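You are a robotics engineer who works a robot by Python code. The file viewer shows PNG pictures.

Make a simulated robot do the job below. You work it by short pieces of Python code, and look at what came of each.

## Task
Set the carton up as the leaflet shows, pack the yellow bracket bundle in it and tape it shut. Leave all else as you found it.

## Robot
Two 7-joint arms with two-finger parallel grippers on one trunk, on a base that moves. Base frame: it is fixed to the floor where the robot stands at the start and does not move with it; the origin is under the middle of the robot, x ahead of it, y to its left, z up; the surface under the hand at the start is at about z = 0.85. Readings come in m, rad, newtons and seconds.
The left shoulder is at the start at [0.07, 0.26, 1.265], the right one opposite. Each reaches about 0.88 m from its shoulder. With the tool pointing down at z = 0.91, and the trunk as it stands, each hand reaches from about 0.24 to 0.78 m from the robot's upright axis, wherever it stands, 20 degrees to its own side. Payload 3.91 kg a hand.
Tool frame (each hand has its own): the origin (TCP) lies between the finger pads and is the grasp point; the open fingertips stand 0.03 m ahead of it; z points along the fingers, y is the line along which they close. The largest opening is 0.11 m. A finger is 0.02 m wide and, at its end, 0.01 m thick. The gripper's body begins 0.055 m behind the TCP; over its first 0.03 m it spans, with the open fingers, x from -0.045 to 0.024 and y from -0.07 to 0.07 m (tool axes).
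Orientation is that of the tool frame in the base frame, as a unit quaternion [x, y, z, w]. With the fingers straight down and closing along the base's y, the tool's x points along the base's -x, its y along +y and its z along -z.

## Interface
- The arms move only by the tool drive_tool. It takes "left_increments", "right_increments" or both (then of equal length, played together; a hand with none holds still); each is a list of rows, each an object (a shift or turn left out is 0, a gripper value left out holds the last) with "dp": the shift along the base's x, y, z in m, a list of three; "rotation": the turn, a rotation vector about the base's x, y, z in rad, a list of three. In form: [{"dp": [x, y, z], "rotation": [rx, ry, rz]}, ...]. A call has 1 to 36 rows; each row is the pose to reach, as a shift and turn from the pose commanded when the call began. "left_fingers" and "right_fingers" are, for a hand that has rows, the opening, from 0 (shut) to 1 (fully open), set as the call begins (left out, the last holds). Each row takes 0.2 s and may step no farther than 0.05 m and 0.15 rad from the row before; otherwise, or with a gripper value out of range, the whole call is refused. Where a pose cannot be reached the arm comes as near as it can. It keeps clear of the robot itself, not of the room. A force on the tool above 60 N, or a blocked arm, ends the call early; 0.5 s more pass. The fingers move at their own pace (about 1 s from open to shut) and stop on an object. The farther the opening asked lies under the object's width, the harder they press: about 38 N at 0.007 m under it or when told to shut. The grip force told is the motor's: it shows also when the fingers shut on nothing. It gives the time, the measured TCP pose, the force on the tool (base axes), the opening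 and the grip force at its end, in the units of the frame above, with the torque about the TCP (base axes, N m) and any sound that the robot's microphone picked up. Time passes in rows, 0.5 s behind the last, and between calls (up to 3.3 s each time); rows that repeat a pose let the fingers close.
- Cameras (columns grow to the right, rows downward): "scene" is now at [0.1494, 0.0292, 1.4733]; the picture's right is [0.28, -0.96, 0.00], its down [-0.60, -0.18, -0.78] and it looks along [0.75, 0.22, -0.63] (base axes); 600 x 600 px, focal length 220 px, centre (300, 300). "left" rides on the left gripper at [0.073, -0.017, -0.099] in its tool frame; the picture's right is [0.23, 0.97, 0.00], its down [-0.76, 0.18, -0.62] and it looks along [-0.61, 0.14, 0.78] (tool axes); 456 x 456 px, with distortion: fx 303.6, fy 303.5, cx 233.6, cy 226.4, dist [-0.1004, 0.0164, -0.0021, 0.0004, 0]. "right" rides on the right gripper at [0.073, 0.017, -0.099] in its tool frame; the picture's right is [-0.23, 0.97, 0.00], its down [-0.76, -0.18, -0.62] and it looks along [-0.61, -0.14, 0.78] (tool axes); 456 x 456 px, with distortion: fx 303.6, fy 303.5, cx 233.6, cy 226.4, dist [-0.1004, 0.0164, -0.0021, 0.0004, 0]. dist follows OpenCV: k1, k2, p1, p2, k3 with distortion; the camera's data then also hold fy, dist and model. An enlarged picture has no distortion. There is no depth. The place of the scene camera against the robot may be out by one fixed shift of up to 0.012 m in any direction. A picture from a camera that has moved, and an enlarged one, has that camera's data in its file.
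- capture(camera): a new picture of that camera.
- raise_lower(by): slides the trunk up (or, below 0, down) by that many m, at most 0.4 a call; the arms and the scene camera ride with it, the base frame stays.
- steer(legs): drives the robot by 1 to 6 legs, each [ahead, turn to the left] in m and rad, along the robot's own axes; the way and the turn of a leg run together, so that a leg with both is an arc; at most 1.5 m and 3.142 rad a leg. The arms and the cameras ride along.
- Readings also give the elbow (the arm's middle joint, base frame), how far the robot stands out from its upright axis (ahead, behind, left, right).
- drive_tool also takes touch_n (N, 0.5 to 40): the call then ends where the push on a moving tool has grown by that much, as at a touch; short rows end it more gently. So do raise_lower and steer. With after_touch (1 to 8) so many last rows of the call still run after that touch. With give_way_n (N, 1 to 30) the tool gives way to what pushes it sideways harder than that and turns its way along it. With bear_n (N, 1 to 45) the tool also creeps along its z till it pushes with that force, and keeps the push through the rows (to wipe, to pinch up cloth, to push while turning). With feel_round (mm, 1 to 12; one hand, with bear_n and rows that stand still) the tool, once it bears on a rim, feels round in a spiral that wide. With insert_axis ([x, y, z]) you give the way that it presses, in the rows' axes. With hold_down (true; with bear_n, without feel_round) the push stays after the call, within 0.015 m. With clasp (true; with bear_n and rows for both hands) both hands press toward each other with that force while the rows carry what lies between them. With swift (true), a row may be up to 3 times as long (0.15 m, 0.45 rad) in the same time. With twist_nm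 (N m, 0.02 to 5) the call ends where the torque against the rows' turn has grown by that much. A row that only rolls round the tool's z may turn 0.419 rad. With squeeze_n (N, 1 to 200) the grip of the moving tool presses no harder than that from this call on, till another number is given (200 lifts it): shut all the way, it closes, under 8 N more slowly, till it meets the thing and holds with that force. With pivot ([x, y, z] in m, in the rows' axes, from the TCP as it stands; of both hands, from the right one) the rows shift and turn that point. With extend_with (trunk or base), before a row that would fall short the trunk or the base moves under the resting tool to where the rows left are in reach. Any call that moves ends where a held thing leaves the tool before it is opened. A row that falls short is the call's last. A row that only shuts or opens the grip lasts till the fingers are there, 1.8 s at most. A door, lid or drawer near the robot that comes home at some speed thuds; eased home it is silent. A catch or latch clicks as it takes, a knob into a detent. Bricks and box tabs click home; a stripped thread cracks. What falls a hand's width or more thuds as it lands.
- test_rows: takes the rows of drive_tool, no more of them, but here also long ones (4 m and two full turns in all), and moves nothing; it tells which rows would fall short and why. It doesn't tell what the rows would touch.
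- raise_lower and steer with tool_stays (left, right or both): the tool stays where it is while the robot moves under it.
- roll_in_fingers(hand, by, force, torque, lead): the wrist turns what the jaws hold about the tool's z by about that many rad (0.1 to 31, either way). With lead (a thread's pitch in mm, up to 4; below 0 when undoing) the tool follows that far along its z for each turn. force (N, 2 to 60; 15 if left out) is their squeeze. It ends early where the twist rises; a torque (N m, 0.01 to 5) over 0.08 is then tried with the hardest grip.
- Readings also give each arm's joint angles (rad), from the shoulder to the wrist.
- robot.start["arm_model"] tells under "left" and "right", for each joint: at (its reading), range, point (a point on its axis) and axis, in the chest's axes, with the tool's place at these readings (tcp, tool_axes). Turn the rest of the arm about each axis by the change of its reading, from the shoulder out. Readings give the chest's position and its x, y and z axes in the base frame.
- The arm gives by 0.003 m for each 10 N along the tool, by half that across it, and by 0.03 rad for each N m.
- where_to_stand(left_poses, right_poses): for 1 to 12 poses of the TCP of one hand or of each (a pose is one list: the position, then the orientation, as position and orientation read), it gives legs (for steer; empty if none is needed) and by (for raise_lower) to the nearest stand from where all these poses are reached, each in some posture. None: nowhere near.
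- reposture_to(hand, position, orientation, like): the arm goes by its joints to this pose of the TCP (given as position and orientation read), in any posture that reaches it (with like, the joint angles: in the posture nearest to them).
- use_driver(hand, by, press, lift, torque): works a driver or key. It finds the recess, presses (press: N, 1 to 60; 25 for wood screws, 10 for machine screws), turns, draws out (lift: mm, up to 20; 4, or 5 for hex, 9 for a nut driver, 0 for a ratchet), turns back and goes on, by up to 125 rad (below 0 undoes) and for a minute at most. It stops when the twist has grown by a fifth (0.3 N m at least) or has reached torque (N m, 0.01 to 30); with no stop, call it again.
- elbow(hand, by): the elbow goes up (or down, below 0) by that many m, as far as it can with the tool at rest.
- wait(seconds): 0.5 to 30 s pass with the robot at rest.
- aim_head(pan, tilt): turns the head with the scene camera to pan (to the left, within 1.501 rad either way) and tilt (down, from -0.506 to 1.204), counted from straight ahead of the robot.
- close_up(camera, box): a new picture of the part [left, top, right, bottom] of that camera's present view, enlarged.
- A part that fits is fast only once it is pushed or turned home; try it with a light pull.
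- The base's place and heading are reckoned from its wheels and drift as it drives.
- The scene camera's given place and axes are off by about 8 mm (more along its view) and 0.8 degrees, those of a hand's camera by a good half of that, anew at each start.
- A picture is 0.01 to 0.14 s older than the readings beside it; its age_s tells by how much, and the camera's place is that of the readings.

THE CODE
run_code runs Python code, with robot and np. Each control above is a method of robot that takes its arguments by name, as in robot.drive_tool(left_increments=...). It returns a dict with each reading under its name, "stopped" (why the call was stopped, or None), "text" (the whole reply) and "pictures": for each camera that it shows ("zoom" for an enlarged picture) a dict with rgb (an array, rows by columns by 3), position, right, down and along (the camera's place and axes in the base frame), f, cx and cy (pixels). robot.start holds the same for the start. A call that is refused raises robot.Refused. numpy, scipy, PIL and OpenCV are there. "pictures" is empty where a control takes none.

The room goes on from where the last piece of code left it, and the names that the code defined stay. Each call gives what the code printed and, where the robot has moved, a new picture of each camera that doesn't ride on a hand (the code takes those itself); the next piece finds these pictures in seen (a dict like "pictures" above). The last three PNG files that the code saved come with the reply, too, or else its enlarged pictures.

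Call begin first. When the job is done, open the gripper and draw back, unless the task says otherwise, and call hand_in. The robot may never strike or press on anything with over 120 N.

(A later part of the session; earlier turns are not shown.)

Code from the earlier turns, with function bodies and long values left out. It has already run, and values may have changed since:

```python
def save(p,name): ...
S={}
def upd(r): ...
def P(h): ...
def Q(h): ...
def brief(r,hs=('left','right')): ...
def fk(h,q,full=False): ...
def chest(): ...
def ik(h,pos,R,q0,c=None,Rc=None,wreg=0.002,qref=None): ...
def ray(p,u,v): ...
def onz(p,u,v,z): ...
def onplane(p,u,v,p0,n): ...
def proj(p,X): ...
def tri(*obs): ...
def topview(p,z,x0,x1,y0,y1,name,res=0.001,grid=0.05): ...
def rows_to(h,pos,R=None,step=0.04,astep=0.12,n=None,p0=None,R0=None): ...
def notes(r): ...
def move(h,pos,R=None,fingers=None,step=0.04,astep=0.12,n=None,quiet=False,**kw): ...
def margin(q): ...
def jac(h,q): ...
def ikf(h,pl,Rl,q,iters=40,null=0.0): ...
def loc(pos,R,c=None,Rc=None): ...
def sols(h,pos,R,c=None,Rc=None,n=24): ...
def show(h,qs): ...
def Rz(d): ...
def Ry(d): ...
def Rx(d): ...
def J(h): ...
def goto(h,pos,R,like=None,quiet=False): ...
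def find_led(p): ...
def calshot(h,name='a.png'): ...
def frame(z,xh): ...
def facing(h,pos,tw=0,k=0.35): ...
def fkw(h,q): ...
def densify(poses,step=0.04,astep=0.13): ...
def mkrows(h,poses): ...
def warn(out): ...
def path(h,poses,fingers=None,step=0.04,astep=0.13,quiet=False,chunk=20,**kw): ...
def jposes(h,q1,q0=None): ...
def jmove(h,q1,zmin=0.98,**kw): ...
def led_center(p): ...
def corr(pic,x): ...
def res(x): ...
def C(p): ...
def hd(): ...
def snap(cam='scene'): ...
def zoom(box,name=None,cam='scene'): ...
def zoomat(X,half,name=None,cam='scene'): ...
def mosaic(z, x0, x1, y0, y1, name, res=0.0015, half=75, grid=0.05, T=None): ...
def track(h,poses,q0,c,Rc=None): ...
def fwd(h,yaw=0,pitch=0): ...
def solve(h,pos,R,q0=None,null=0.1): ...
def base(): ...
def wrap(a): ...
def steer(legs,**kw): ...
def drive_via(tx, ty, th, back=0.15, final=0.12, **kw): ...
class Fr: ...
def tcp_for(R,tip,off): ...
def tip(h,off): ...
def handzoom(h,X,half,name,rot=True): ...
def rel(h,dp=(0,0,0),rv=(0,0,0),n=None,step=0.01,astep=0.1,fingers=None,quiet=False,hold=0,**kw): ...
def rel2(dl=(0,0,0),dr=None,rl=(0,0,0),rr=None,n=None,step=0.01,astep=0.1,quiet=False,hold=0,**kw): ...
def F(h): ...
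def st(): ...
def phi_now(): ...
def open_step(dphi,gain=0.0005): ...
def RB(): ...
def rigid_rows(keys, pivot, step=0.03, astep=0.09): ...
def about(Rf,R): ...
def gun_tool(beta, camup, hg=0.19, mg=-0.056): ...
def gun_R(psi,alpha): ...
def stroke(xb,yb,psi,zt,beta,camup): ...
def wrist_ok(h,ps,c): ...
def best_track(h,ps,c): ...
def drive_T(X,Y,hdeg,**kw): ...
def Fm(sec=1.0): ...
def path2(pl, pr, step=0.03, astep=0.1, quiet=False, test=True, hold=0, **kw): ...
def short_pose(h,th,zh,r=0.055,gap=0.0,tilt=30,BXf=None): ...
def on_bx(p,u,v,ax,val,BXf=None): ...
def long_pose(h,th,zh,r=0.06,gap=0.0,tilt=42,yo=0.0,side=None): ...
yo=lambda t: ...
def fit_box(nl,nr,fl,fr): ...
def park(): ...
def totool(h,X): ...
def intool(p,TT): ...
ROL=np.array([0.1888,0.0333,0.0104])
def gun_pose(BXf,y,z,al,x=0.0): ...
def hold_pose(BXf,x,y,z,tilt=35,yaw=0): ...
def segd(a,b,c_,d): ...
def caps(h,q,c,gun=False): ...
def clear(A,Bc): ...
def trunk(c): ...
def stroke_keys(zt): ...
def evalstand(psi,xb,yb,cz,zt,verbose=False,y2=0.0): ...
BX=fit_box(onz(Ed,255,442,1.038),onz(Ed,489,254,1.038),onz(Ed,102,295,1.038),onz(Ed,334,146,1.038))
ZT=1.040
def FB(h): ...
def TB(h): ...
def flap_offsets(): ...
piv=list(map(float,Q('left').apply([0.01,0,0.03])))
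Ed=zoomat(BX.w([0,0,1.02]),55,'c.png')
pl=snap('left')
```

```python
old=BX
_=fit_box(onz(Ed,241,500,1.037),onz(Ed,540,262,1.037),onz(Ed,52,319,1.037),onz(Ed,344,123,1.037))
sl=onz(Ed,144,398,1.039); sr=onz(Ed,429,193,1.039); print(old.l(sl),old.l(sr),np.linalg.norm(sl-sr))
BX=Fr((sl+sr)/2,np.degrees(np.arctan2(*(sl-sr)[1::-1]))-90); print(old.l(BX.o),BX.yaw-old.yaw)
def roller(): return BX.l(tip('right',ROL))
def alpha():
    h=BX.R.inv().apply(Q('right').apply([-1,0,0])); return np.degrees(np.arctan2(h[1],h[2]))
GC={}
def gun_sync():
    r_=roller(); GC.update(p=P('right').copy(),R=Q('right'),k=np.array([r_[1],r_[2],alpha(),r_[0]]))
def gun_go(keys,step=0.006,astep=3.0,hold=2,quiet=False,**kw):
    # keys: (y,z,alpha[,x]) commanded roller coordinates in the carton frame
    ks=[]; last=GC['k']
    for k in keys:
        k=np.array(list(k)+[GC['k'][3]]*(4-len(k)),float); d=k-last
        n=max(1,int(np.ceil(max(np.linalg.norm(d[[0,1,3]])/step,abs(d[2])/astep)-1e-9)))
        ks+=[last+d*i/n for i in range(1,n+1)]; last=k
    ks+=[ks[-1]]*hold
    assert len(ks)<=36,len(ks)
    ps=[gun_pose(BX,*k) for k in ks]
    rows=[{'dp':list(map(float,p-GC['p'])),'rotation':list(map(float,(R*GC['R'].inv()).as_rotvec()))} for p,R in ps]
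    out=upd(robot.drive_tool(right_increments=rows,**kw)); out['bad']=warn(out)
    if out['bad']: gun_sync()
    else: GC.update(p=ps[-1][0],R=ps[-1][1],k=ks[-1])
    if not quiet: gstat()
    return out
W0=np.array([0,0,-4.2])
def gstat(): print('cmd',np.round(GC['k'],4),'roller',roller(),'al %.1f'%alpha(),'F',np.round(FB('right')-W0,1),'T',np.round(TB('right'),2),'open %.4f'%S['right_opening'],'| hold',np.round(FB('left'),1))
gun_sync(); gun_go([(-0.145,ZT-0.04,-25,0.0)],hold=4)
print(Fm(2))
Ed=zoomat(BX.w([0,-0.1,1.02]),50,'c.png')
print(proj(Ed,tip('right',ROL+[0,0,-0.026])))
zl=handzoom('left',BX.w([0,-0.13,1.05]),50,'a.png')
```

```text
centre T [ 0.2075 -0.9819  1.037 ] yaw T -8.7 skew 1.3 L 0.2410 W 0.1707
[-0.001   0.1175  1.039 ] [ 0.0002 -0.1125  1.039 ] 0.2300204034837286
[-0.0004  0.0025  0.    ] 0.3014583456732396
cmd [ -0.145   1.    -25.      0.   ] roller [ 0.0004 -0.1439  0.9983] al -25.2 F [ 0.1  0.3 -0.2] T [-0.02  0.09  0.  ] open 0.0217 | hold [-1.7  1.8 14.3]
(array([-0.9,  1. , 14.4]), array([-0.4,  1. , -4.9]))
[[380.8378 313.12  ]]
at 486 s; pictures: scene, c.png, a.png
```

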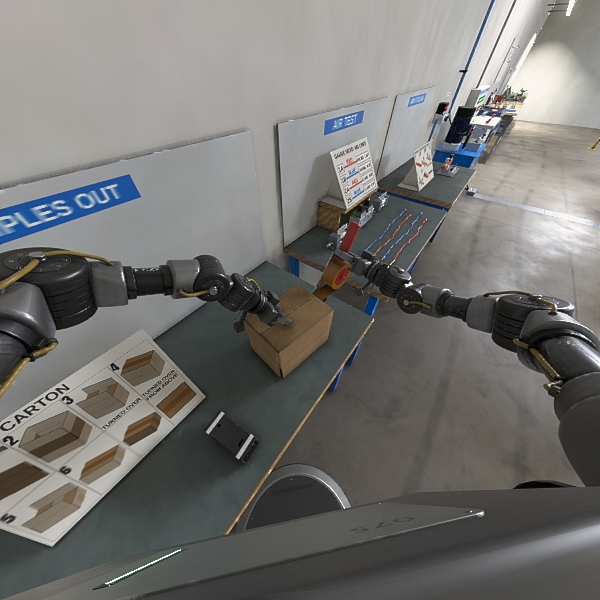

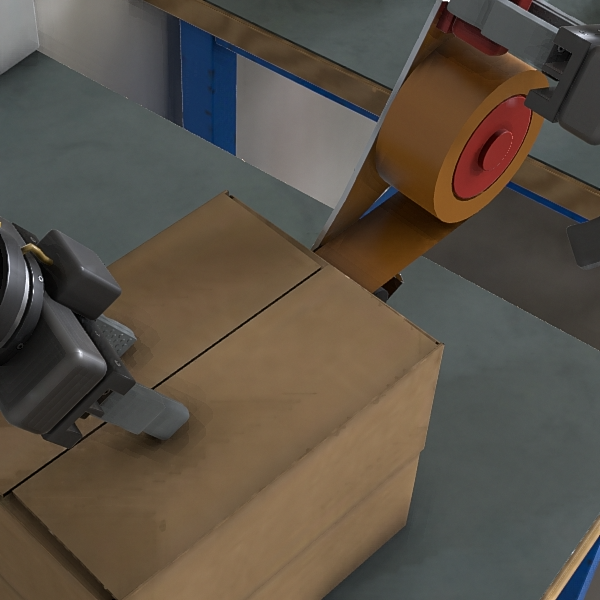

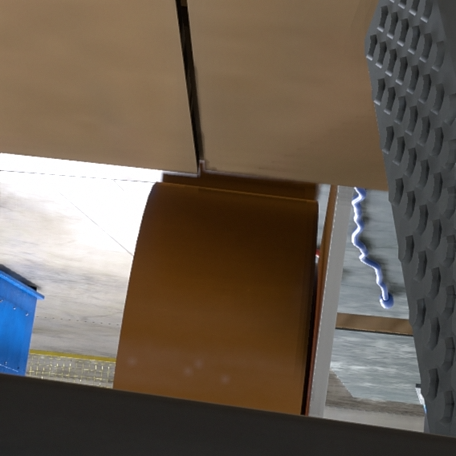

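```python
BX=Fr(BX.w([0,-0.0025,0]),BX.yaw); GC['k'][0]+=0.0025
W0=np.array([0,0,-4.4])
for i in range(12):
    k=GC['k'].copy(); k[0]+=0.002
    r=gun_go([k],hold=4)
    if r['bad'] or FB('right')[1]<-4.5: break
Ed=zoomat(BX.w([0,-0.1,1.02]),50,'c.png')
```

```text
cmd [ -0.1405   1.     -25.       0.    ] roller [-0.0008 -0.1381  0.999 ] al -25.2 F [ 0.8 -0.7  0.1] T [-0.05  0.05 -0.02] open 0.0217 | hold [-0.1  0.4 13.9]
cmd [ -0.1385   1.     -25.       0.    ] roller [-0.0008 -0.1377  0.9997] al -25.0 F [1.  0.5 0.4] T [-0.03  0.06  0.04] open 0.0217 | hold [-1.4  0.9 13.5]
cmd [ -0.1365   1.     -25.       0.    ] roller [ 0.0001 -0.1349  0.9989] al -25.1 F [ 0.6 -0.7  0.9] T [-0.06  0.03 -0.02] open 0.0217 | hold [ 0.1  1.5 13.9]
cmd [ -0.1345   1.     -25.       0.    ] roller [ 0.0013 -0.135   0.9968] al -24.6 F [ 1.1 -0.7  0.5] T [-0.32  0.06 -0.01] open 0.0217 | hold [-1.4  1.5 13.4]
cmd [ -0.1325   1.     -25.       0.    ] roller [ 0.0006 -0.1344  0.9967] al -24.4 F [ 0.1 -2.7 -0.1] T [-0.47  0.11  0.01] open 0.0217 | hold [-0.5  1.9 14.8]
  ! heard: rip
cmd [ -0.1305   1.     -25.       0.    ] roller [ 0.0017 -0.1344  0.9957] al -23.9 F [-0.1 -3.5 -0.2] T [-0.69  0.06  0.01] open 0.0217 | hold [-0.8  2.6 14.9]
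cmd [ -0.1285   1.     -25.       0.    ] roller [ 0.0018 -0.1339  0.9962] al -23.6 F [-0.1 -5.9  1.1] T [-0.83  0.01 -0.01] open 0.0217 | hold [-1.2  1.9 14.8]
at 494 s; pictures: scene, c.png
```

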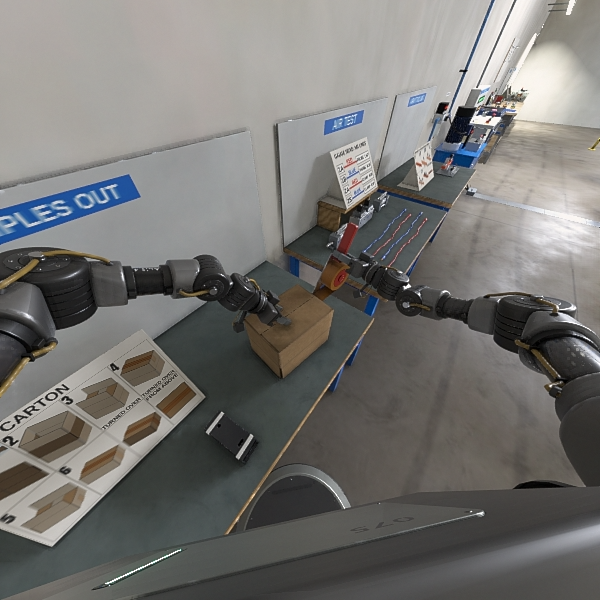

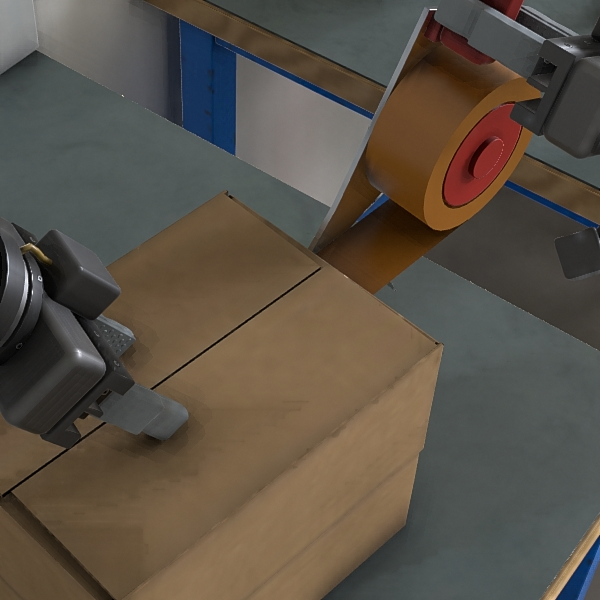

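```python
for z,al in ((1.010,-23),(1.020,-20),(1.030,-17)):
    r=gun_go([(-0.1295,z,al)],step=0.004,hold=3)
    if r['bad'] or np.linalg.norm(FB('right')-W0)>12: break
Ed=zoomat(BX.w([0,-0.1,1.02]),50,'c.png')
```

```text
! heard: rip
cmd [ -0.1295   1.01   -23.       0.    ] roller [-0.0001 -0.1321  1.0055] al -21.9 F [ 0.3 -4.   0. ] T [-0.81  0.06 -0.03] open 0.0217 | hold [-0.8  2.3 15.7]
cmd [ -0.1295   1.02   -20.       0.    ] roller [-0.001  -0.1331  1.016 ] al -19.0 F [ 0.3 -4.5 -0.4] T [-0.81  0.03 -0.02] open 0.0217 | hold [-1.   2.5 14.2]
  ! heard: rip
cmd [ -0.1295   1.03   -17.       0.    ] roller [-0.0007 -0.1332  1.0254] al -16.0 F [ 0.4 -3.8  0.4] T [-0.76  0.06  0.03] open 0.0217 | hold [-1.3  1.7 13.9]
at 498 s; pictures: scene, c.png
```

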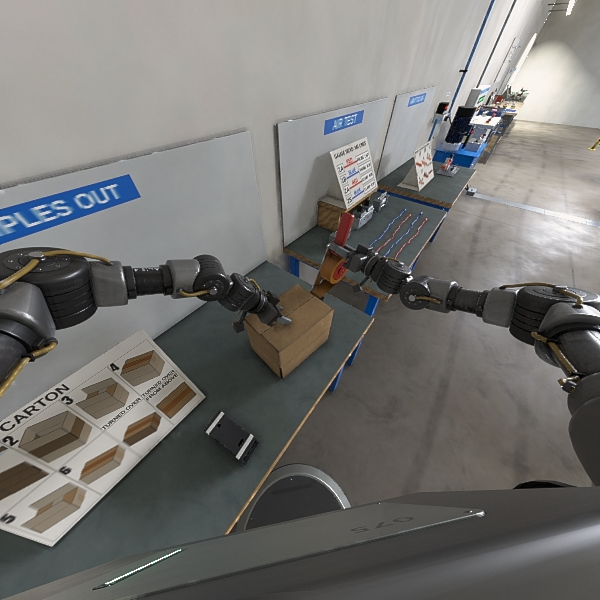

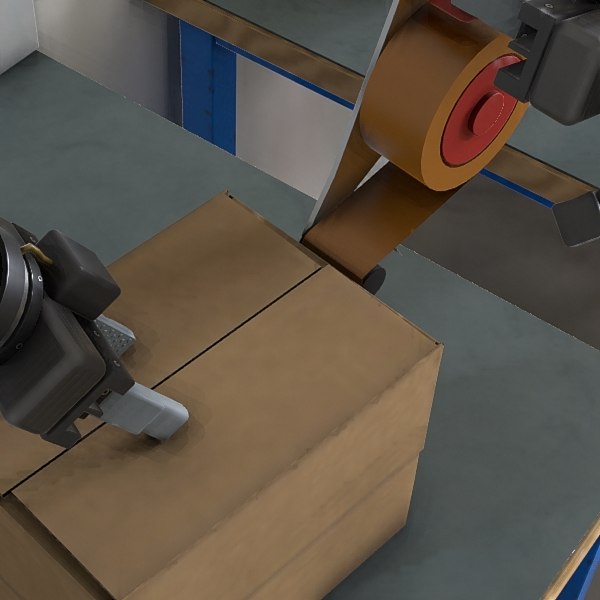

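```python
for th,al in ((0,-15),(22,-13),(45,-10),(68,-7),(90,-4)):
    t=np.radians(th)
    y=-0.1175-0.016*np.cos(t)+0.0037*np.cos(t)-0.0005*np.sin(t); z=1.035+0.016*np.sin(t)+0.0046*np.cos(t)-0.0012*np.sin(t)
    r=gun_go([(y,z,al)],step=0.004,hold=3)
    if r['bad'] or np.linalg.norm(FB('right')-W0)>14: break
Ed=zoomat(BX.w([0,-0.1,1.02]),50,'c.png')
zl=handzoom('left',BX.w([0,-0.12,1.05]),50,'a.png')
```

```text
cmd [ -0.1298   1.0396 -15.       0.    ] roller [ 0.0008 -0.1318  1.0358] al -14.2 F [ 0.7 -5.2  1.4] T [-0.69  0.04  0.04] open 0.0217 | hold [-1.   1.5 14. ]
cmd [ -0.1291   1.0448 -13.       0.    ] roller [-0.0003 -0.128   1.043 ] al -13.3 F [-0.3 -1.7  2.6] T [-0.08  0.03 -0.04] open 0.0217 | hold [ 0.4  0.9 14. ]
cmd [ -0.1266   1.0487 -10.       0.    ] roller [ 0.001  -0.1242  1.0468] al -10.5 F [-0.2 -0.2  1. ] T [-0.03  0.07 -0.02] open 0.0217 | hold [-0.2  1.6 13.2]
cmd [-0.1226  1.0504 -7.      0.    ] roller [ 0.0013 -0.1212  1.0491] al -7.4 F [ 0.4 -1.4  3.9] T [-0.02  0.02  0.01] open 0.0217 | hold [ 0.5  0.8 13.3]
  ! heard: rip
cmd [-0.118   1.0498 -4.      0.    ] roller [ 0.001  -0.1137  1.0499] al -4.8 F [ 0.2 -0.   7. ] T [0.24 0.03 0.02] open 0.0217 | hold [ 0.5 -0.5 13.8]
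at 504 s; pictures: scene, c.png, a.png
```

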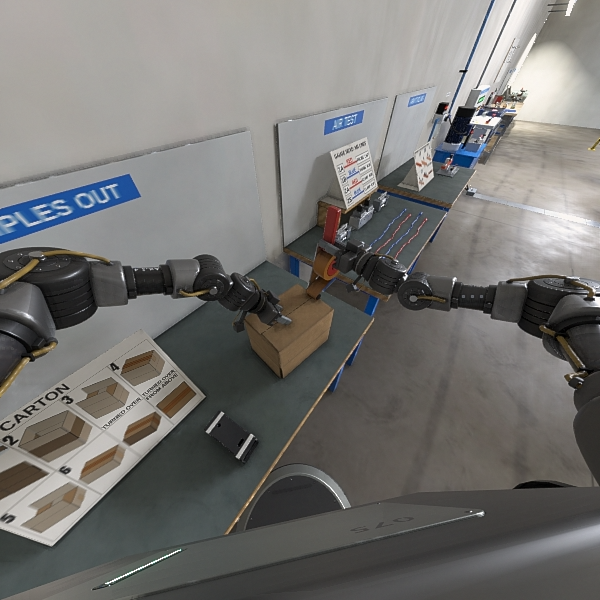

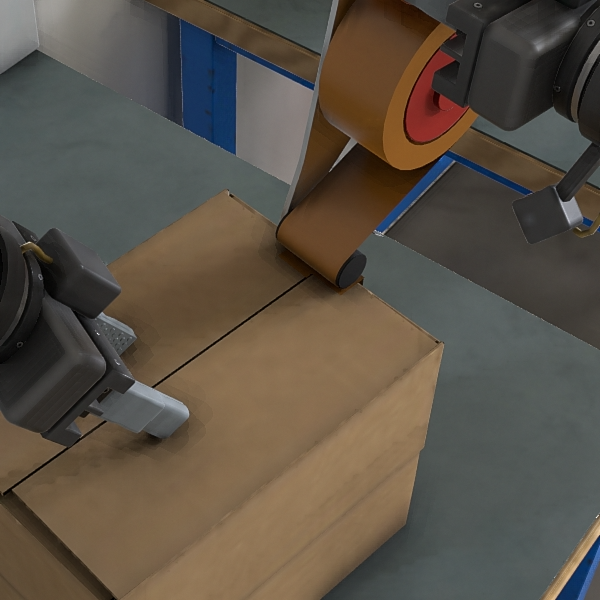

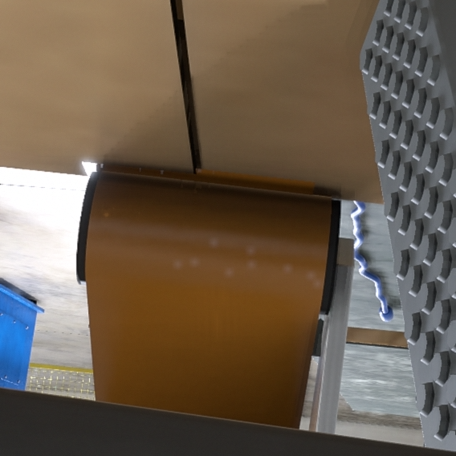

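```python
def roll_top(y,al,x=None,Ft=8.0,gain=0.00018,step=0.005):
    k=GC['k'].copy(); f=(FB('right')-W0)[2]
    k[1]+=np.clip(gain*(f-Ft),-0.0015,0.002); k[0]=y; k[2]=al
    if x is not None: k[3]=x
    return gun_go([k],step=step,hold=3)
for y,al,x in ((-0.103,0,-0.001),(-0.088,4,-0.002),(-0.073,8,-0.002),(-0.058,12,-0.002),(-0.045,15,-0.002)):
    r=roll_top(y,al,x)
    if r['bad'] or np.linalg.norm(FB('right')-W0)>18: break
Ed=zoomat(BX.w([0,-0.06,1.04]),50,'c.png')
```

```text
! heard: rip
cmd [-0.103   1.0496  0.     -0.001 ] roller [-0.0017 -0.1003  1.0489] al -0.5 F [ 0.5 -0.9  7.1] T [ 0.12  0.04 -0.02] open 0.0217 | hold [ 0.4 -0.7 14.1]
cmd [-0.088   1.0495  4.     -0.002 ] roller [-0.0011 -0.0857  1.0499] al 3.5 F [ 0.3 -1.   8.8] T [0.07 0.03 0.  ] open 0.0217 | hold [-0.1  0.6 13.1]
  ! heard: rip
cmd [-0.073   1.0496  8.     -0.002 ] roller [-0.001  -0.0702  1.0502] al 7.6 F [ 0.4 -1.1  8.7] T [0.02 0.11 0.  ] open 0.0217 | hold [ 0.4 -0.  11.5]
  ! heard: rip
cmd [-0.058   1.0497 12.     -0.002 ] roller [-0.0022 -0.0551  1.0501] al 11.5 F [0.4 0.1 7.5] T [0.04 0.06 0.  ] open 0.0217 | hold [-0.2 -0.2 12.8]
cmd [-0.045   1.0496 15.     -0.002 ] roller [-0.0015 -0.0443  1.0489] al 15.0 F [ 0.3 -1.   9.1] T [-0.17  0.06  0.  ] open 0.0217 | hold [ 0.4  0.5 13.4]
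at 511 s; pictures: scene, c.png
```

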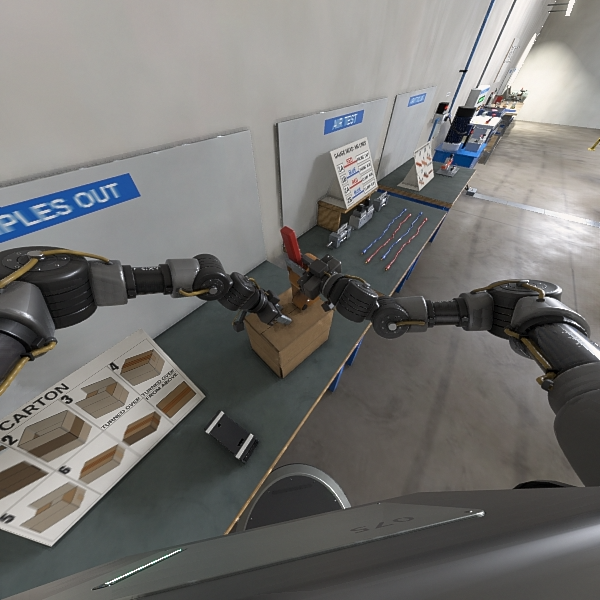

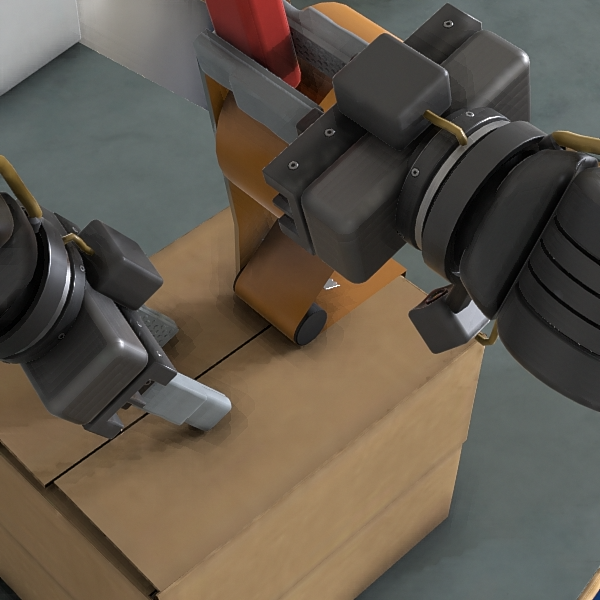

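```python
k=GC['k'].copy(); k[1]+=0.0005; gun_go([k],hold=3)
rel('left',[0,0,0.018],step=0.003,hold=2,quiet=True); gstat()
Ed=zoomat(BX.w([0,0.0,1.04]),55,'a.png')
h1=hold_pose(BX,0.06,0.06,ZT+0.02); h2=hold_pose(BX,0.133,0.03,ZT+0.015); h3=hold_pose(BX,0.133,0.01,ZT+0.006)
r=path('left',[h1,h2,h3],fingers=1.0,step=0.02,astep=0.08,quiet=True); gstat()
Ed=zoomat(BX.w([0,0.0,1.04]),60,'c.png')
```

```text
cmd [-0.045   1.0501 15.     -0.002 ] roller [-0.0014 -0.0435  1.0489] al 14.9 F [ 0.2 -0.5  8. ] T [-0.14 -0.01 -0.01] open 0.0217 | hold [ 0.   1.1 13.7]
cmd [-0.045   1.0501 15.     -0.002 ] roller [-0.0015 -0.0433  1.0489] al 14.7 F [-1.6 -0.4  8.6] T [-0.05  0.07 -0.02] open 0.0217 | hold [-0.5 -0.1  0.3]
cmd [-0.045   1.0501 15.     -0.002 ] roller [-0.0013 -0.0437  1.049 ] al 14.7 F [-0.1  0.1  9.3] T [-0.06  0.03  0.  ] open 0.0217 | hold [-0.6  1.   0. ]
at 517 s; pictures: scene, a.png, c.png
```

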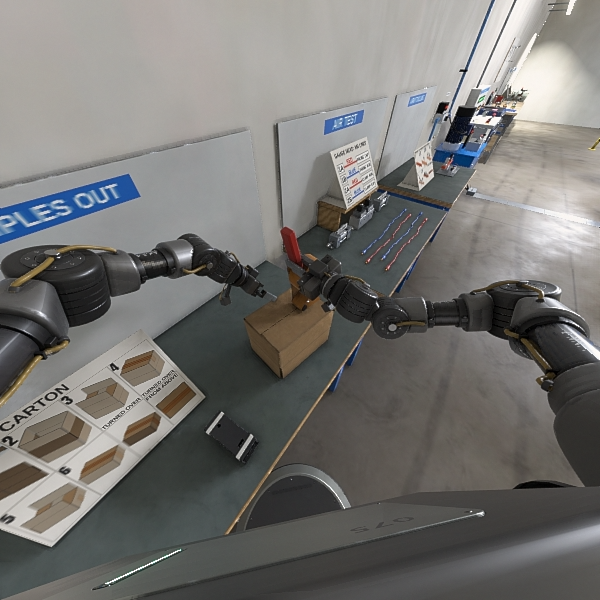

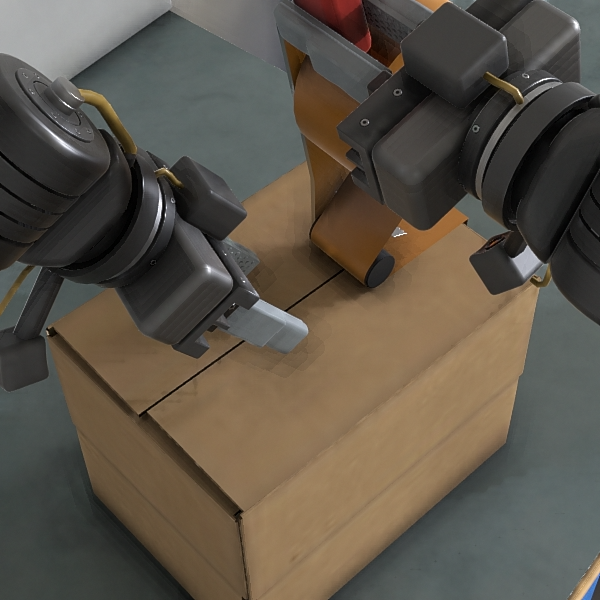

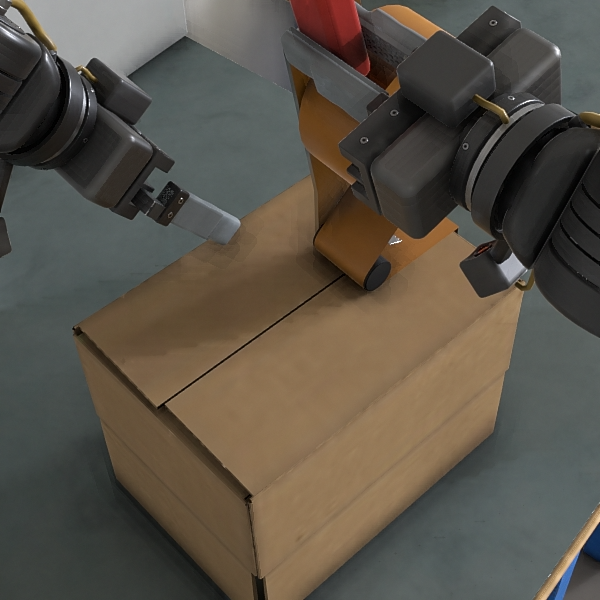

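```python
print('seam L',BX.l(onz(Ed,162,405,1.039)),'seam mid',BX.l(onz(Ed,340,279,1.039)),'NL',BX.l(onz(Ed,251,501,1.037)),'FL',BX.l(onz(Ed,73,329,1.037)),'NR',BX.l(onz(Ed,524,289,1.037)))
nearf=np.array([0.01,0.06,0.03]); 
if BX.l(tip('left',nearf))[0]>0.13: nearf[1]=-0.06
for i in range(10):
    rel('left',[0,0,-0.002],step=0.003,quiet=True,hold=3); print(BX.l(tip('left',nearf)),FB('left'),FB('right')-W0)
    if FB('left')[2]>7: break
Ed=zoomat(BX.w([0,0.0,1.04]),60,'c.png')
```

```text
seam L [0.0014 0.1165 1.039 ] seam mid [-0.     -0.0318  1.039 ] NL [-0.085   0.1179  1.037 ] FL [0.089  0.1229 1.037 ] NR [-0.0899 -0.1178  1.037 ]
[0.0731 0.0109 1.0418] [-0.0263 -0.7611 -0.3   ] [-0.295   0.2073  9.9   ]
[0.0735 0.0091 1.0406] [ 0.0054  0.5385 -0.4   ] [-0.7973  0.1195  8.3   ]
[0.0726 0.01   1.0392] [ 0.5692 -0.6372  0.7   ] [-0.2281 -0.5177  8.9   ]
[0.0725 0.0101 1.0391] [1.3775 0.3203 2.2   ] [ 0.0615 -1.2634  8.8   ]
[0.0728 0.0095 1.0385] [0.5756 1.8327 6.7   ] [-0.1557 -0.7041  8.3   ]
[0.0725 0.0093 1.0385] [ 0.1656 -0.1502  9.    ] [ 0.8905 -0.0833  9.1   ]
at 522 s; pictures: scene, c.png
```

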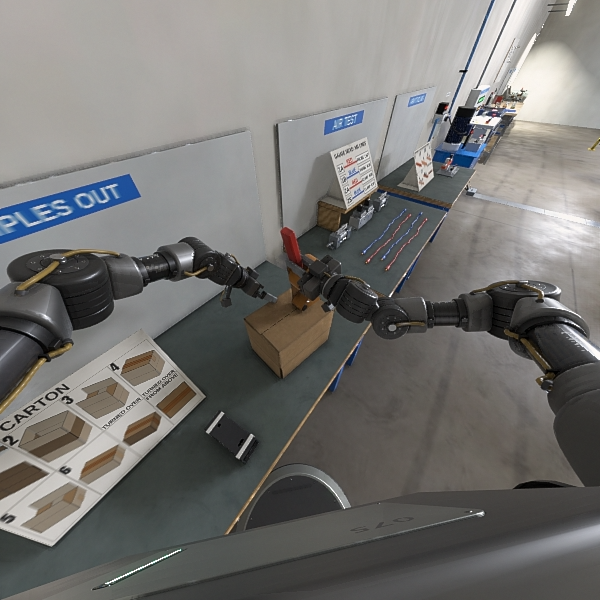

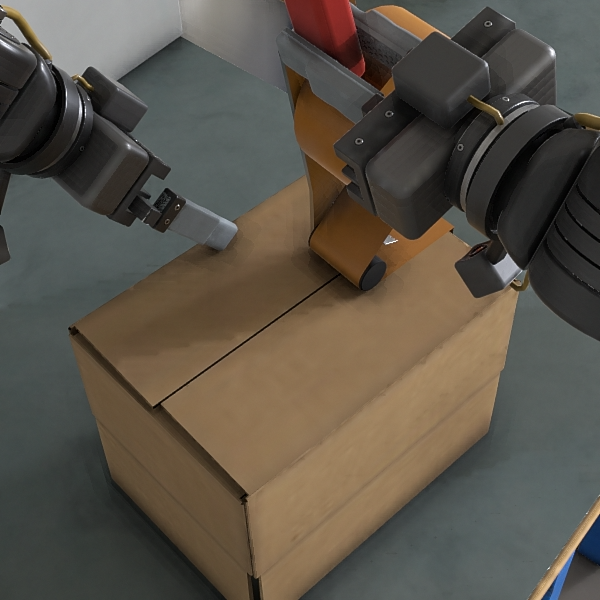

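```python
gl=[gun_pose(BX,*k) for k in [(0,1.051,28),(0.06,1.051,48),(0.115,1.051,62),(0.134,1.035,68),(0.134,0.972,68),(0.136,0.972,30),(0.18,0.99,35)]]
t=robot.test_rows(right_increments=mkrows('right',gl))['text']; print(t)
if 'every row' in t:
    for y in np.linspace(-0.045,0.108,10)[1:]:
        al=np.interp(y,[-0.045,0,0.06,0.115],[15,28,48,62])
        r=roll_top(y,al,np.interp(y,[-0.045,0.1],[-0.002,0]),Ft=7.0,gain=0.00015+0.000005*al)
        if r['bad'] or np.linalg.norm(FB('right')-W0)>18: break
Ed=zoomat(BX.w([0,0.05,1.04]),70,'c.png')
pl=snap('left'); save(pl,'a.png')
```

```text
every row is in reach
  ! heard: rip
cmd [-0.028   1.0507 19.9111 -0.0018] roller [-0.0005 -0.0258  1.0507] al 19.7 F [-0.8 -1.1  5.8] T [-0.08  0.15  0.  ] open 0.0217 | hold [ 1.7 -0.1  9.4]
  ! heard: rip
cmd [-0.011   1.0503 24.8222 -0.0015] roller [-0.0013 -0.0083  1.05  ] al 24.8 F [0.2 0.1 7.6] T [-0.15  0.04  0.01] open 0.0217 | hold [-0.2  0.5 10.1]
  ! heard: rip
cmd [ 0.006   1.0505 30.     -0.0013] roller [-0.0003  0.0074  1.0503] al 30.0 F [-0.4 -0.8  6.3] T [-0.22  0.03 -0.03] open 0.0217 | hold [0.2 0.2 9.5]
  ! heard: rip
cmd [ 0.023   1.0503 35.6667 -0.0011] roller [0.0016 0.023  1.0495] al 36.1 F [-0.5  0.2  7.4] T [-0.27  0.01 -0.02] open 0.0217 | hold [ 0.4 -0.7  9.2]
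  ! heard: rip
cmd [ 0.04    1.0504 41.3333 -0.0008] roller [-0.0008  0.0422  1.05  ] al 41.4 F [-1.9 -0.3  4.3] T [-0.18  0.06  0.  ] open 0.0217 | hold [-0.2  0.   9.2]
cmd [ 0.057   1.0494 47.     -0.0006] roller [-0.0005  0.0585  1.0486] al 47.2 F [0.1 0.5 6.3] T [-0.43  0.05  0.01] open 0.0217 | hold [-0.9 -0.   8.6]
  ! heard: rip
cmd [ 0.074   1.0491 51.5636 -0.0004] roller [-0.0013  0.0747  1.0497] al 52.1 F [ 0.9 -0.8  6.8] T [-0.64  0.02 -0.01] open 0.0217 | hold [0.8 0.2 9.4]
  ! heard: rip
cmd [ 0.091   1.049  55.8909 -0.0001] roller [0.0013 0.0918 1.0494] al 56.6 F [ 0.9 -0.6  8.1] T [-0.74  0.03  0.03] open 0.0217 | hold [0.4 0.1 8.6]
  ! heard: rip
cmd [ 0.108   1.0495 60.2182  0.    ] roller [0.001  0.1086 1.0488] al 60.5 F [ 0.  -0.9  6.8] T [-0.55 -0.04  0.01] open 0.0217 | hold [ 0.4 -0.1  9.1]
at 536 s; pictures: scene, c.png, a.png
```

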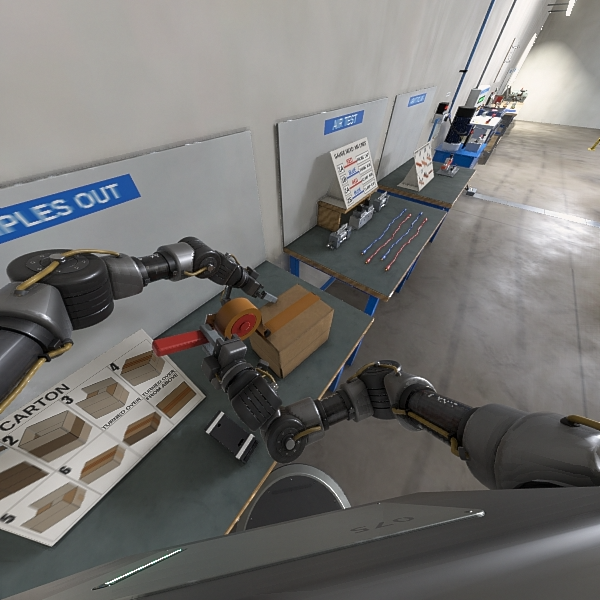

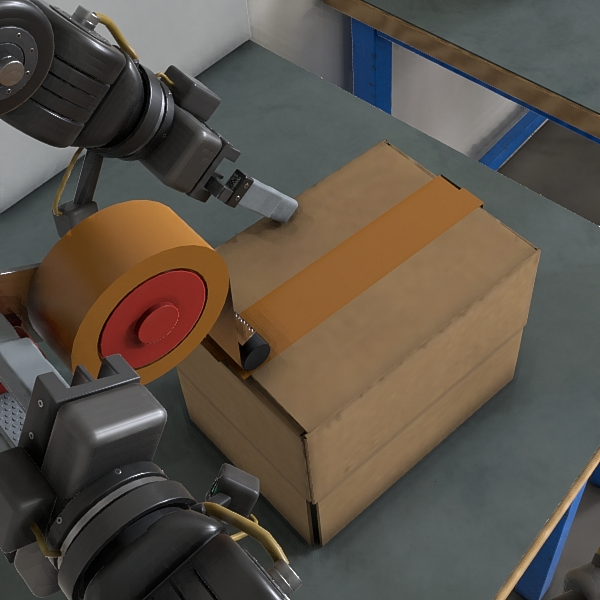

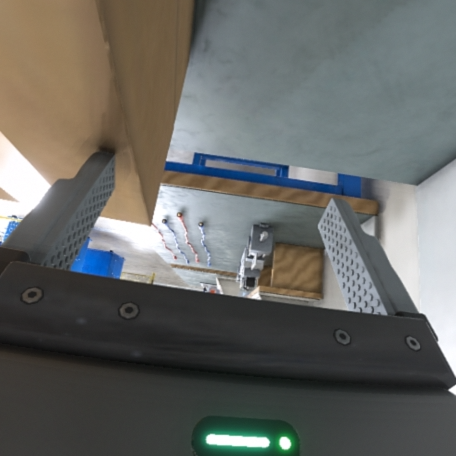

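```python
rel('left',[0,0,-0.0015],quiet=True,hold=2)
for th,al in ((0,63),(22,66),(45,69),(68,71),(90,73)):
    t=np.radians(th)
    y=0.1165+0.016*np.sin(t)-0.002*np.sin(t); z=1.035+0.016*np.cos(t)-0.0015*np.cos(t)
    r=gun_go([(y,z,al)],step=0.004,hold=3)
    if r['bad'] or np.linalg.norm(FB('right')-W0)>12: break
Ed=zoomat(BX.w([0,0.08,1.02]),60,'c.png')
```

```text
cmd [ 0.1165  1.0495 63.      0.    ] roller [0.0001 0.1163 1.0482] al 63.3 F [-0.5 -0.1  5.9] T [-0.6   0.03 -0.01] open 0.0217 | hold [ 0.6 -1.  11.5]
cmd [ 0.1217  1.0484 66.      0.    ] roller [0.0014 0.1227 1.0498] al 66.8 F [-0.1  1.4  7.3] T [-0.69 -0.11  0.06] open 0.0217 | hold [ 1.5 -0.5 10.8]
cmd [ 0.1264  1.0453 69.      0.    ] roller [0.001  0.1311 1.0416] al 68.4 F [0.3 4.  3.3] T [ 0.07 -0.01  0.05] open 0.0217 | hold [-0.3 -1.2  9.6]
  ! heard: rip
cmd [ 0.1295  1.0404 71.      0.    ] roller [0.0026 0.1368 1.032 ] al 69.3 F [0.4 4.5 0.3] T [0.66 0.03 0.16] open 0.0217 | hold [ 0.1 -0.8 10.7]
cmd [ 0.1305  1.035  73.      0.    ] roller [-0.0001  0.1365  1.0259] al 71.2 F [0.  2.7 0.5] T [0.51 0.06 0.07] open 0.0217 | hold [ 0.1  0.  11.3]
at 542 s; pictures: scene, c.png
```

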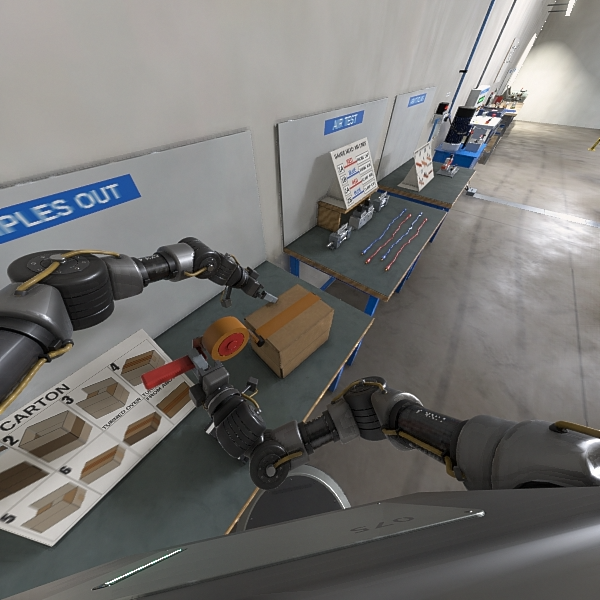

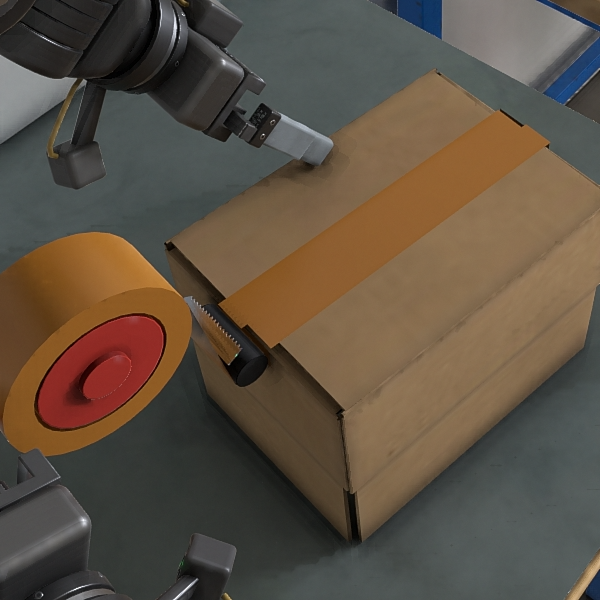

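```python
def roll_wall(z,al,sg,Ft=4.0,gain=0.0005):
    k=GC['k'].copy(); f=(FB('right')-W0)[1]*sg
    k[0]+=sg*np.clip(gain*(f-Ft),-0.0012,0.002); k[1]=z; k[2]=al
    return gun_go([k],step=0.004,hold=3)
for z in (1.025,1.013,1.001,0.989,0.978):
    r=roll_wall(z,72,1)
    if r['bad'] or np.linalg.norm(FB('right')-W0)>10: break
Ed=zoomat(BX.w([0,0.1,1.0]),55,'c.png')
```

```text
cmd [ 0.1298  1.025  72.      0.    ] roller [0.0016 0.1369 1.0184] al 70.6 F [-0.2  3.6  1.5] T [0.58 0.03 0.12] open 0.0217 | hold [ 0.8 -0.  11. ]
  ! heard: rip
cmd [ 0.1296  1.013  72.      0.    ] roller [0.0015 0.1368 1.0062] al 70.3 F [0.1 4.5 2. ] T [0.72 0.05 0.12] open 0.0217 | hold [-0.6 -0.3  9.9]
  ! heard: rip
cmd [ 0.1299  1.001  72.      0.    ] roller [0.0005 0.1363 0.9939] al 70.5 F [-0.6  5.1  0.9] T [0.64 0.04 0.07] open 0.0217 | hold [-0.2 -0.6 10.5]
cmd [ 0.1305  0.989  72.      0.    ] roller [-0.0004  0.1359  0.9829] al 70.5 F [0.7 4.2 0.8] T [0.66 0.04 0.11] open 0.0217 | hold [-0.4 -1.  11.5]
cmd [ 0.1305  0.978  72.      0.    ] roller [0.0004 0.1353 0.97  ] al 70.6 F [0.  2.7 0.8] T [0.54 0.07 0.08] open 0.0217 | hold [ 1.  -0.  11.1]
at 549 s; pictures: scene, c.png
```

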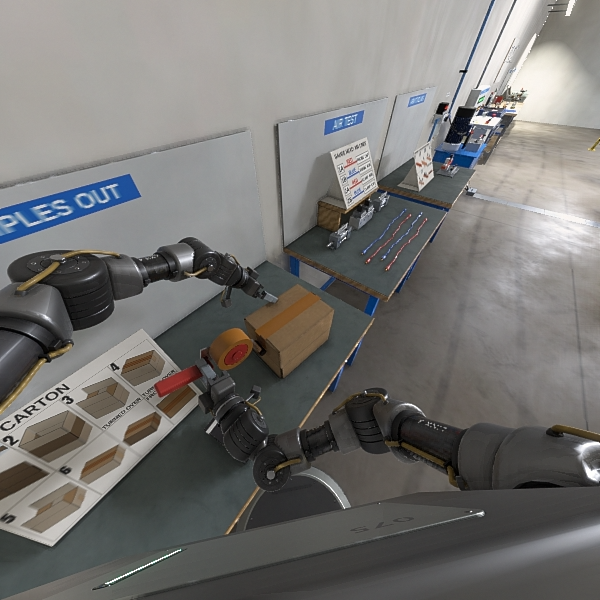

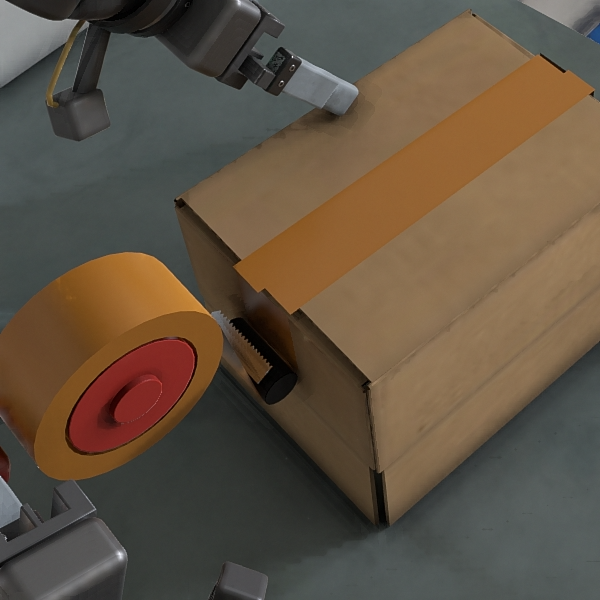

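```python
def heard(r): return [l for l in r['text'].split('\n') if l.startswith('heard')]
for al in (62,54,48,44,41,38,35):
    k=GC['k'].copy(); k[2]=al; k[1]=0.976
    r=gun_go([k],astep=2.0,hold=3)
    if r['bad'] or np.linalg.norm(FB('right')-W0)>9 or any('rip' not in h for h in heard(r)): break
Ed=zoomat(BX.w([0,0.1,1.0]),55,'c.png')
```

```text
cmd [ 0.1305  0.976  62.      0.    ] roller [0.0006 0.1368 0.9687] al 60.5 F [0.4 2.5 0.3] T [0.6  0.04 0.03] open 0.0217 | hold [-0.  -0.4 10.2]
cmd [ 0.1305  0.976  54.      0.    ] roller [0.0001 0.1373 0.9707] al 52.4 F [-0.7  1.5  0.1] T [0.61 0.08 0.04] open 0.0217 | hold [ 0.3 -0.4 10.7]
cmd [ 0.1305  0.976  48.      0.    ] roller [-0.0002  0.1374  0.969 ] al 46.6 F [0.6 1.6 0.1] T [0.49 0.03 0.03] open 0.0217 | hold [-0.9  0.3 10.7]
cmd [ 0.1305  0.976  44.      0.    ] roller [-0.0003  0.1361  0.9734] al 42.7 F [ 0.4  1.9 -0.6] T [0.5  0.03 0.03] open 0.0217 | hold [0.5 0.5 9.8]
  ! heard: snap
cmd [ 0.1305  0.976  41.      0.    ] roller [0.0006 0.1383 0.9726] al 39.6 F [-1.1  5.5  2.7] T [0.63 0.09 0.05] open 0.0217 | hold [ 0.7 -1.7 10. ]
at 556 s; pictures: scene, c.png
```

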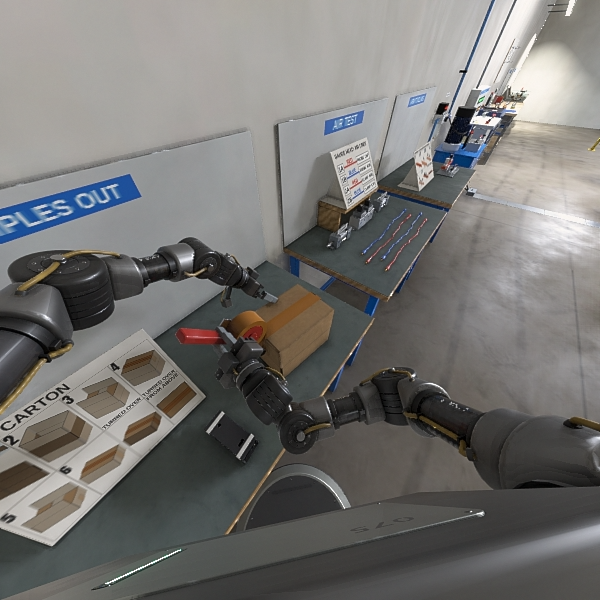

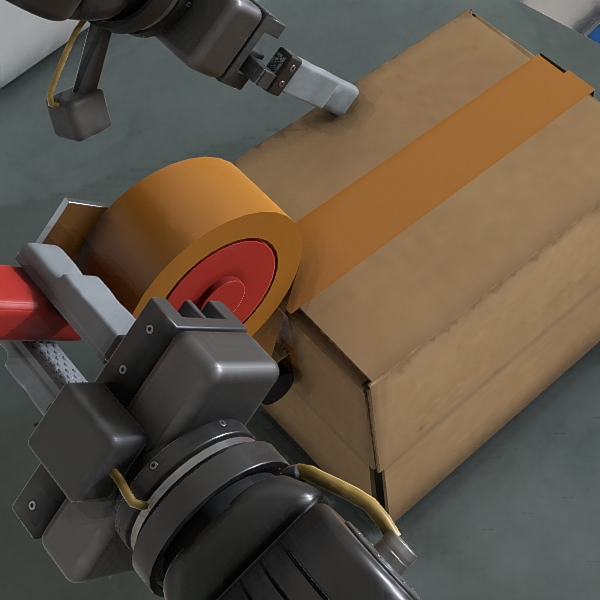

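```python
k=GC['k'].copy(); k[0]+=0.018; r=gun_go([k],step=0.005,hold=3)
k[0]+=0.022; k[2]=62; k[1]+=0.01; r=gun_go([k],step=0.006,hold=3)
Ed=zoomat(BX.w([0,0.1,1.0]),55,'c.png')
```

```text
cmd [ 0.1485  0.976  41.      0.    ] roller [0.0006 0.1504 0.9742] al 40.9 F [-0.2  0.9  0. ] T [ 0.28  0.01 -0.01] open 0.0217 | hold [ 0.7 -0.2 10.9]
cmd [ 0.1705  0.986  62.      0.    ] roller [0.0008 0.1716 0.9837] al 62.0 F [-0.   0.9  0.9] T [ 0.29  0.05 -0.02] open 0.0217 | hold [0.3 0.9 9.6]
at 560 s; pictures: scene, c.png
```

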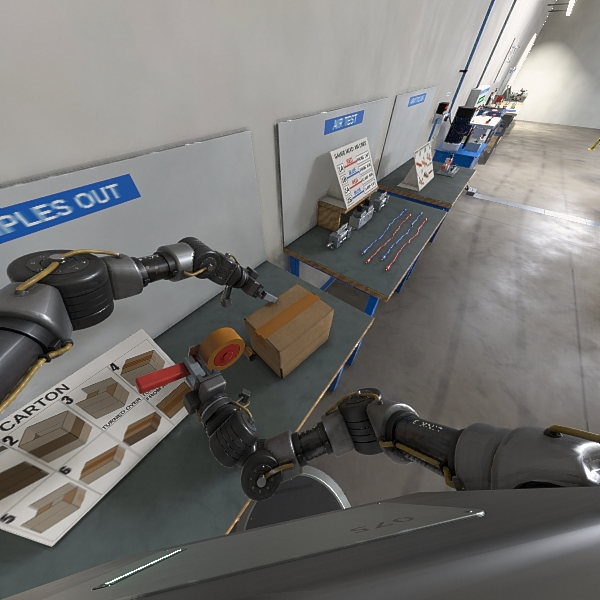

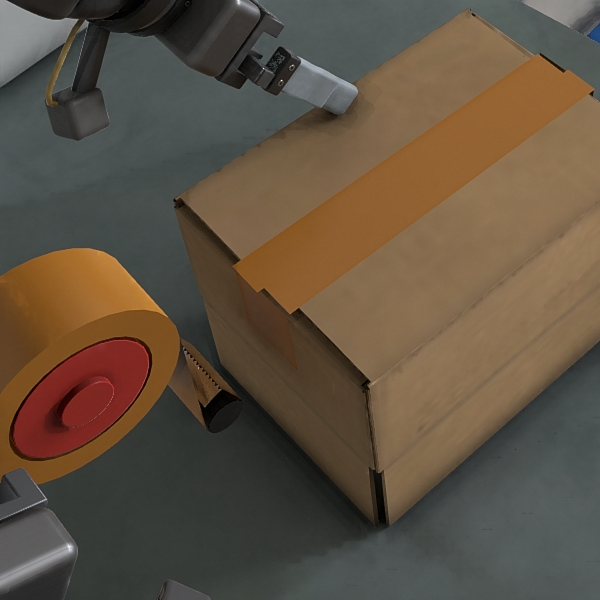

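```python
rel('left',[0,0,0.03],step=0.004,quiet=True)
B=RB()
r=path('left',[hold_pose(BX,0.16,0.05,ZT+0.15)],quiet=True)
r=path('right',[gun_pose(BX,0.2,1.03,45,x=-0.05),gun_pose(BX,0.14,1.08,20,x=-0.12),(B.w([0.42,-0.28,1.28]),B.R*frame([0.7,0.7,0],[0,0,-1]))],step=0.03,astep=0.08,chunk=30)
Ed=zoomat(BX.w([0,0.0,1.0]),60,'c.png')
```

```text
! right hand out of reach, approached as far as the arm can: row 9 (row 9: the arm would meet the robot's body; short by 0.018 m and 0.052 rad)
t=566.7 stopped=None
 right p=[ 0.5539 -0.3607  1.2458] q=[-0.033  0.707 -0.289  0.644] F=[0.3, -0.5, -4.4] T=[0.19, 0.0, 0.0] open=0.0217 g=37.5
  j [ 0.333  0.096 -1.468  2.407  1.187 -0.695 -0.977]
at 567 s; pictures: scene, c.png
```

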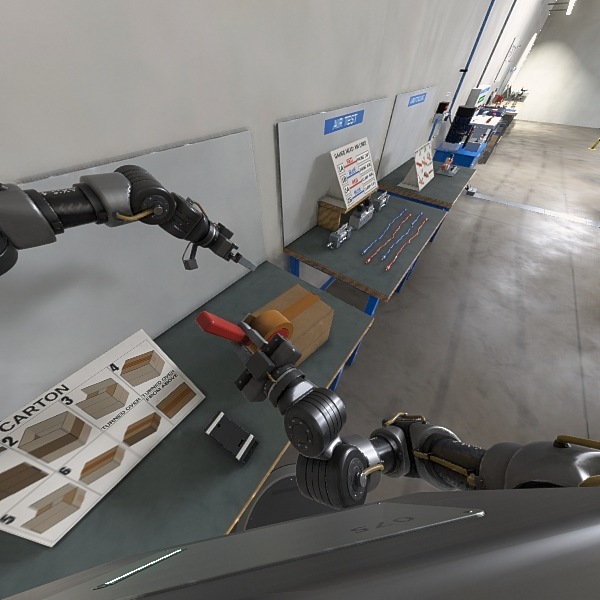

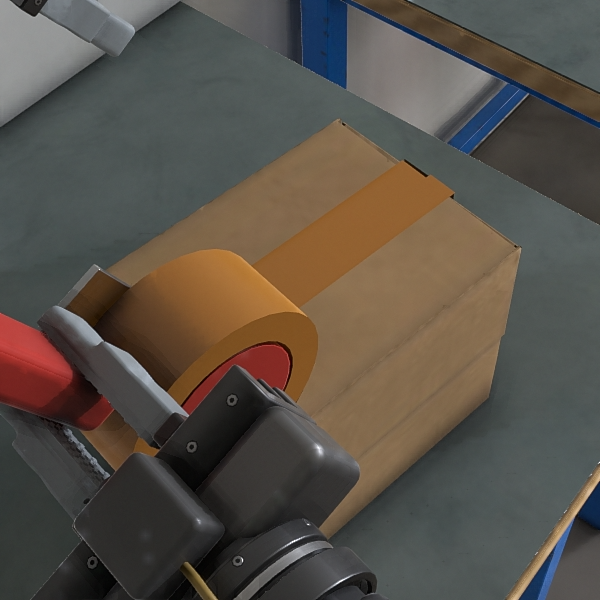

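```python
print(roller(),alpha())
r=path('right',[gun_pose(BX,0.12,1.10,15,x=-0.03),gun_pose(BX,-0.1,1.11,5,x=-0.06),(B.w([0.48,-0.33,1.29]),B.R*frame([0.8,0.6,0],[0,0,-1]))],step=0.03,astep=0.08,chunk=30)
Ed=zoomat(BX.w([0,0.0,1.0]),55,'c.png')
print('tab end',on_bx(Ed,0,0,1,0.1235))
```

```text
[-0.1045  0.1555  1.0623] 26.840165505645476
t=572.1 stopped=None
 right p=[ 0.2853 -0.6468  1.2919] q=[ 0.115  0.697 -0.121  0.698] F=[-0.1, -0.2, -4.4] T=[0.12, 0.02, -0.02] open=0.0217 g=37.5
  j [ 0.942  1.522 -1.555  2.295  0.48  -0.026  1.15 ]
tab end [0.0429 0.1235 1.2884]
at 572 s; pictures: scene, c.png
```

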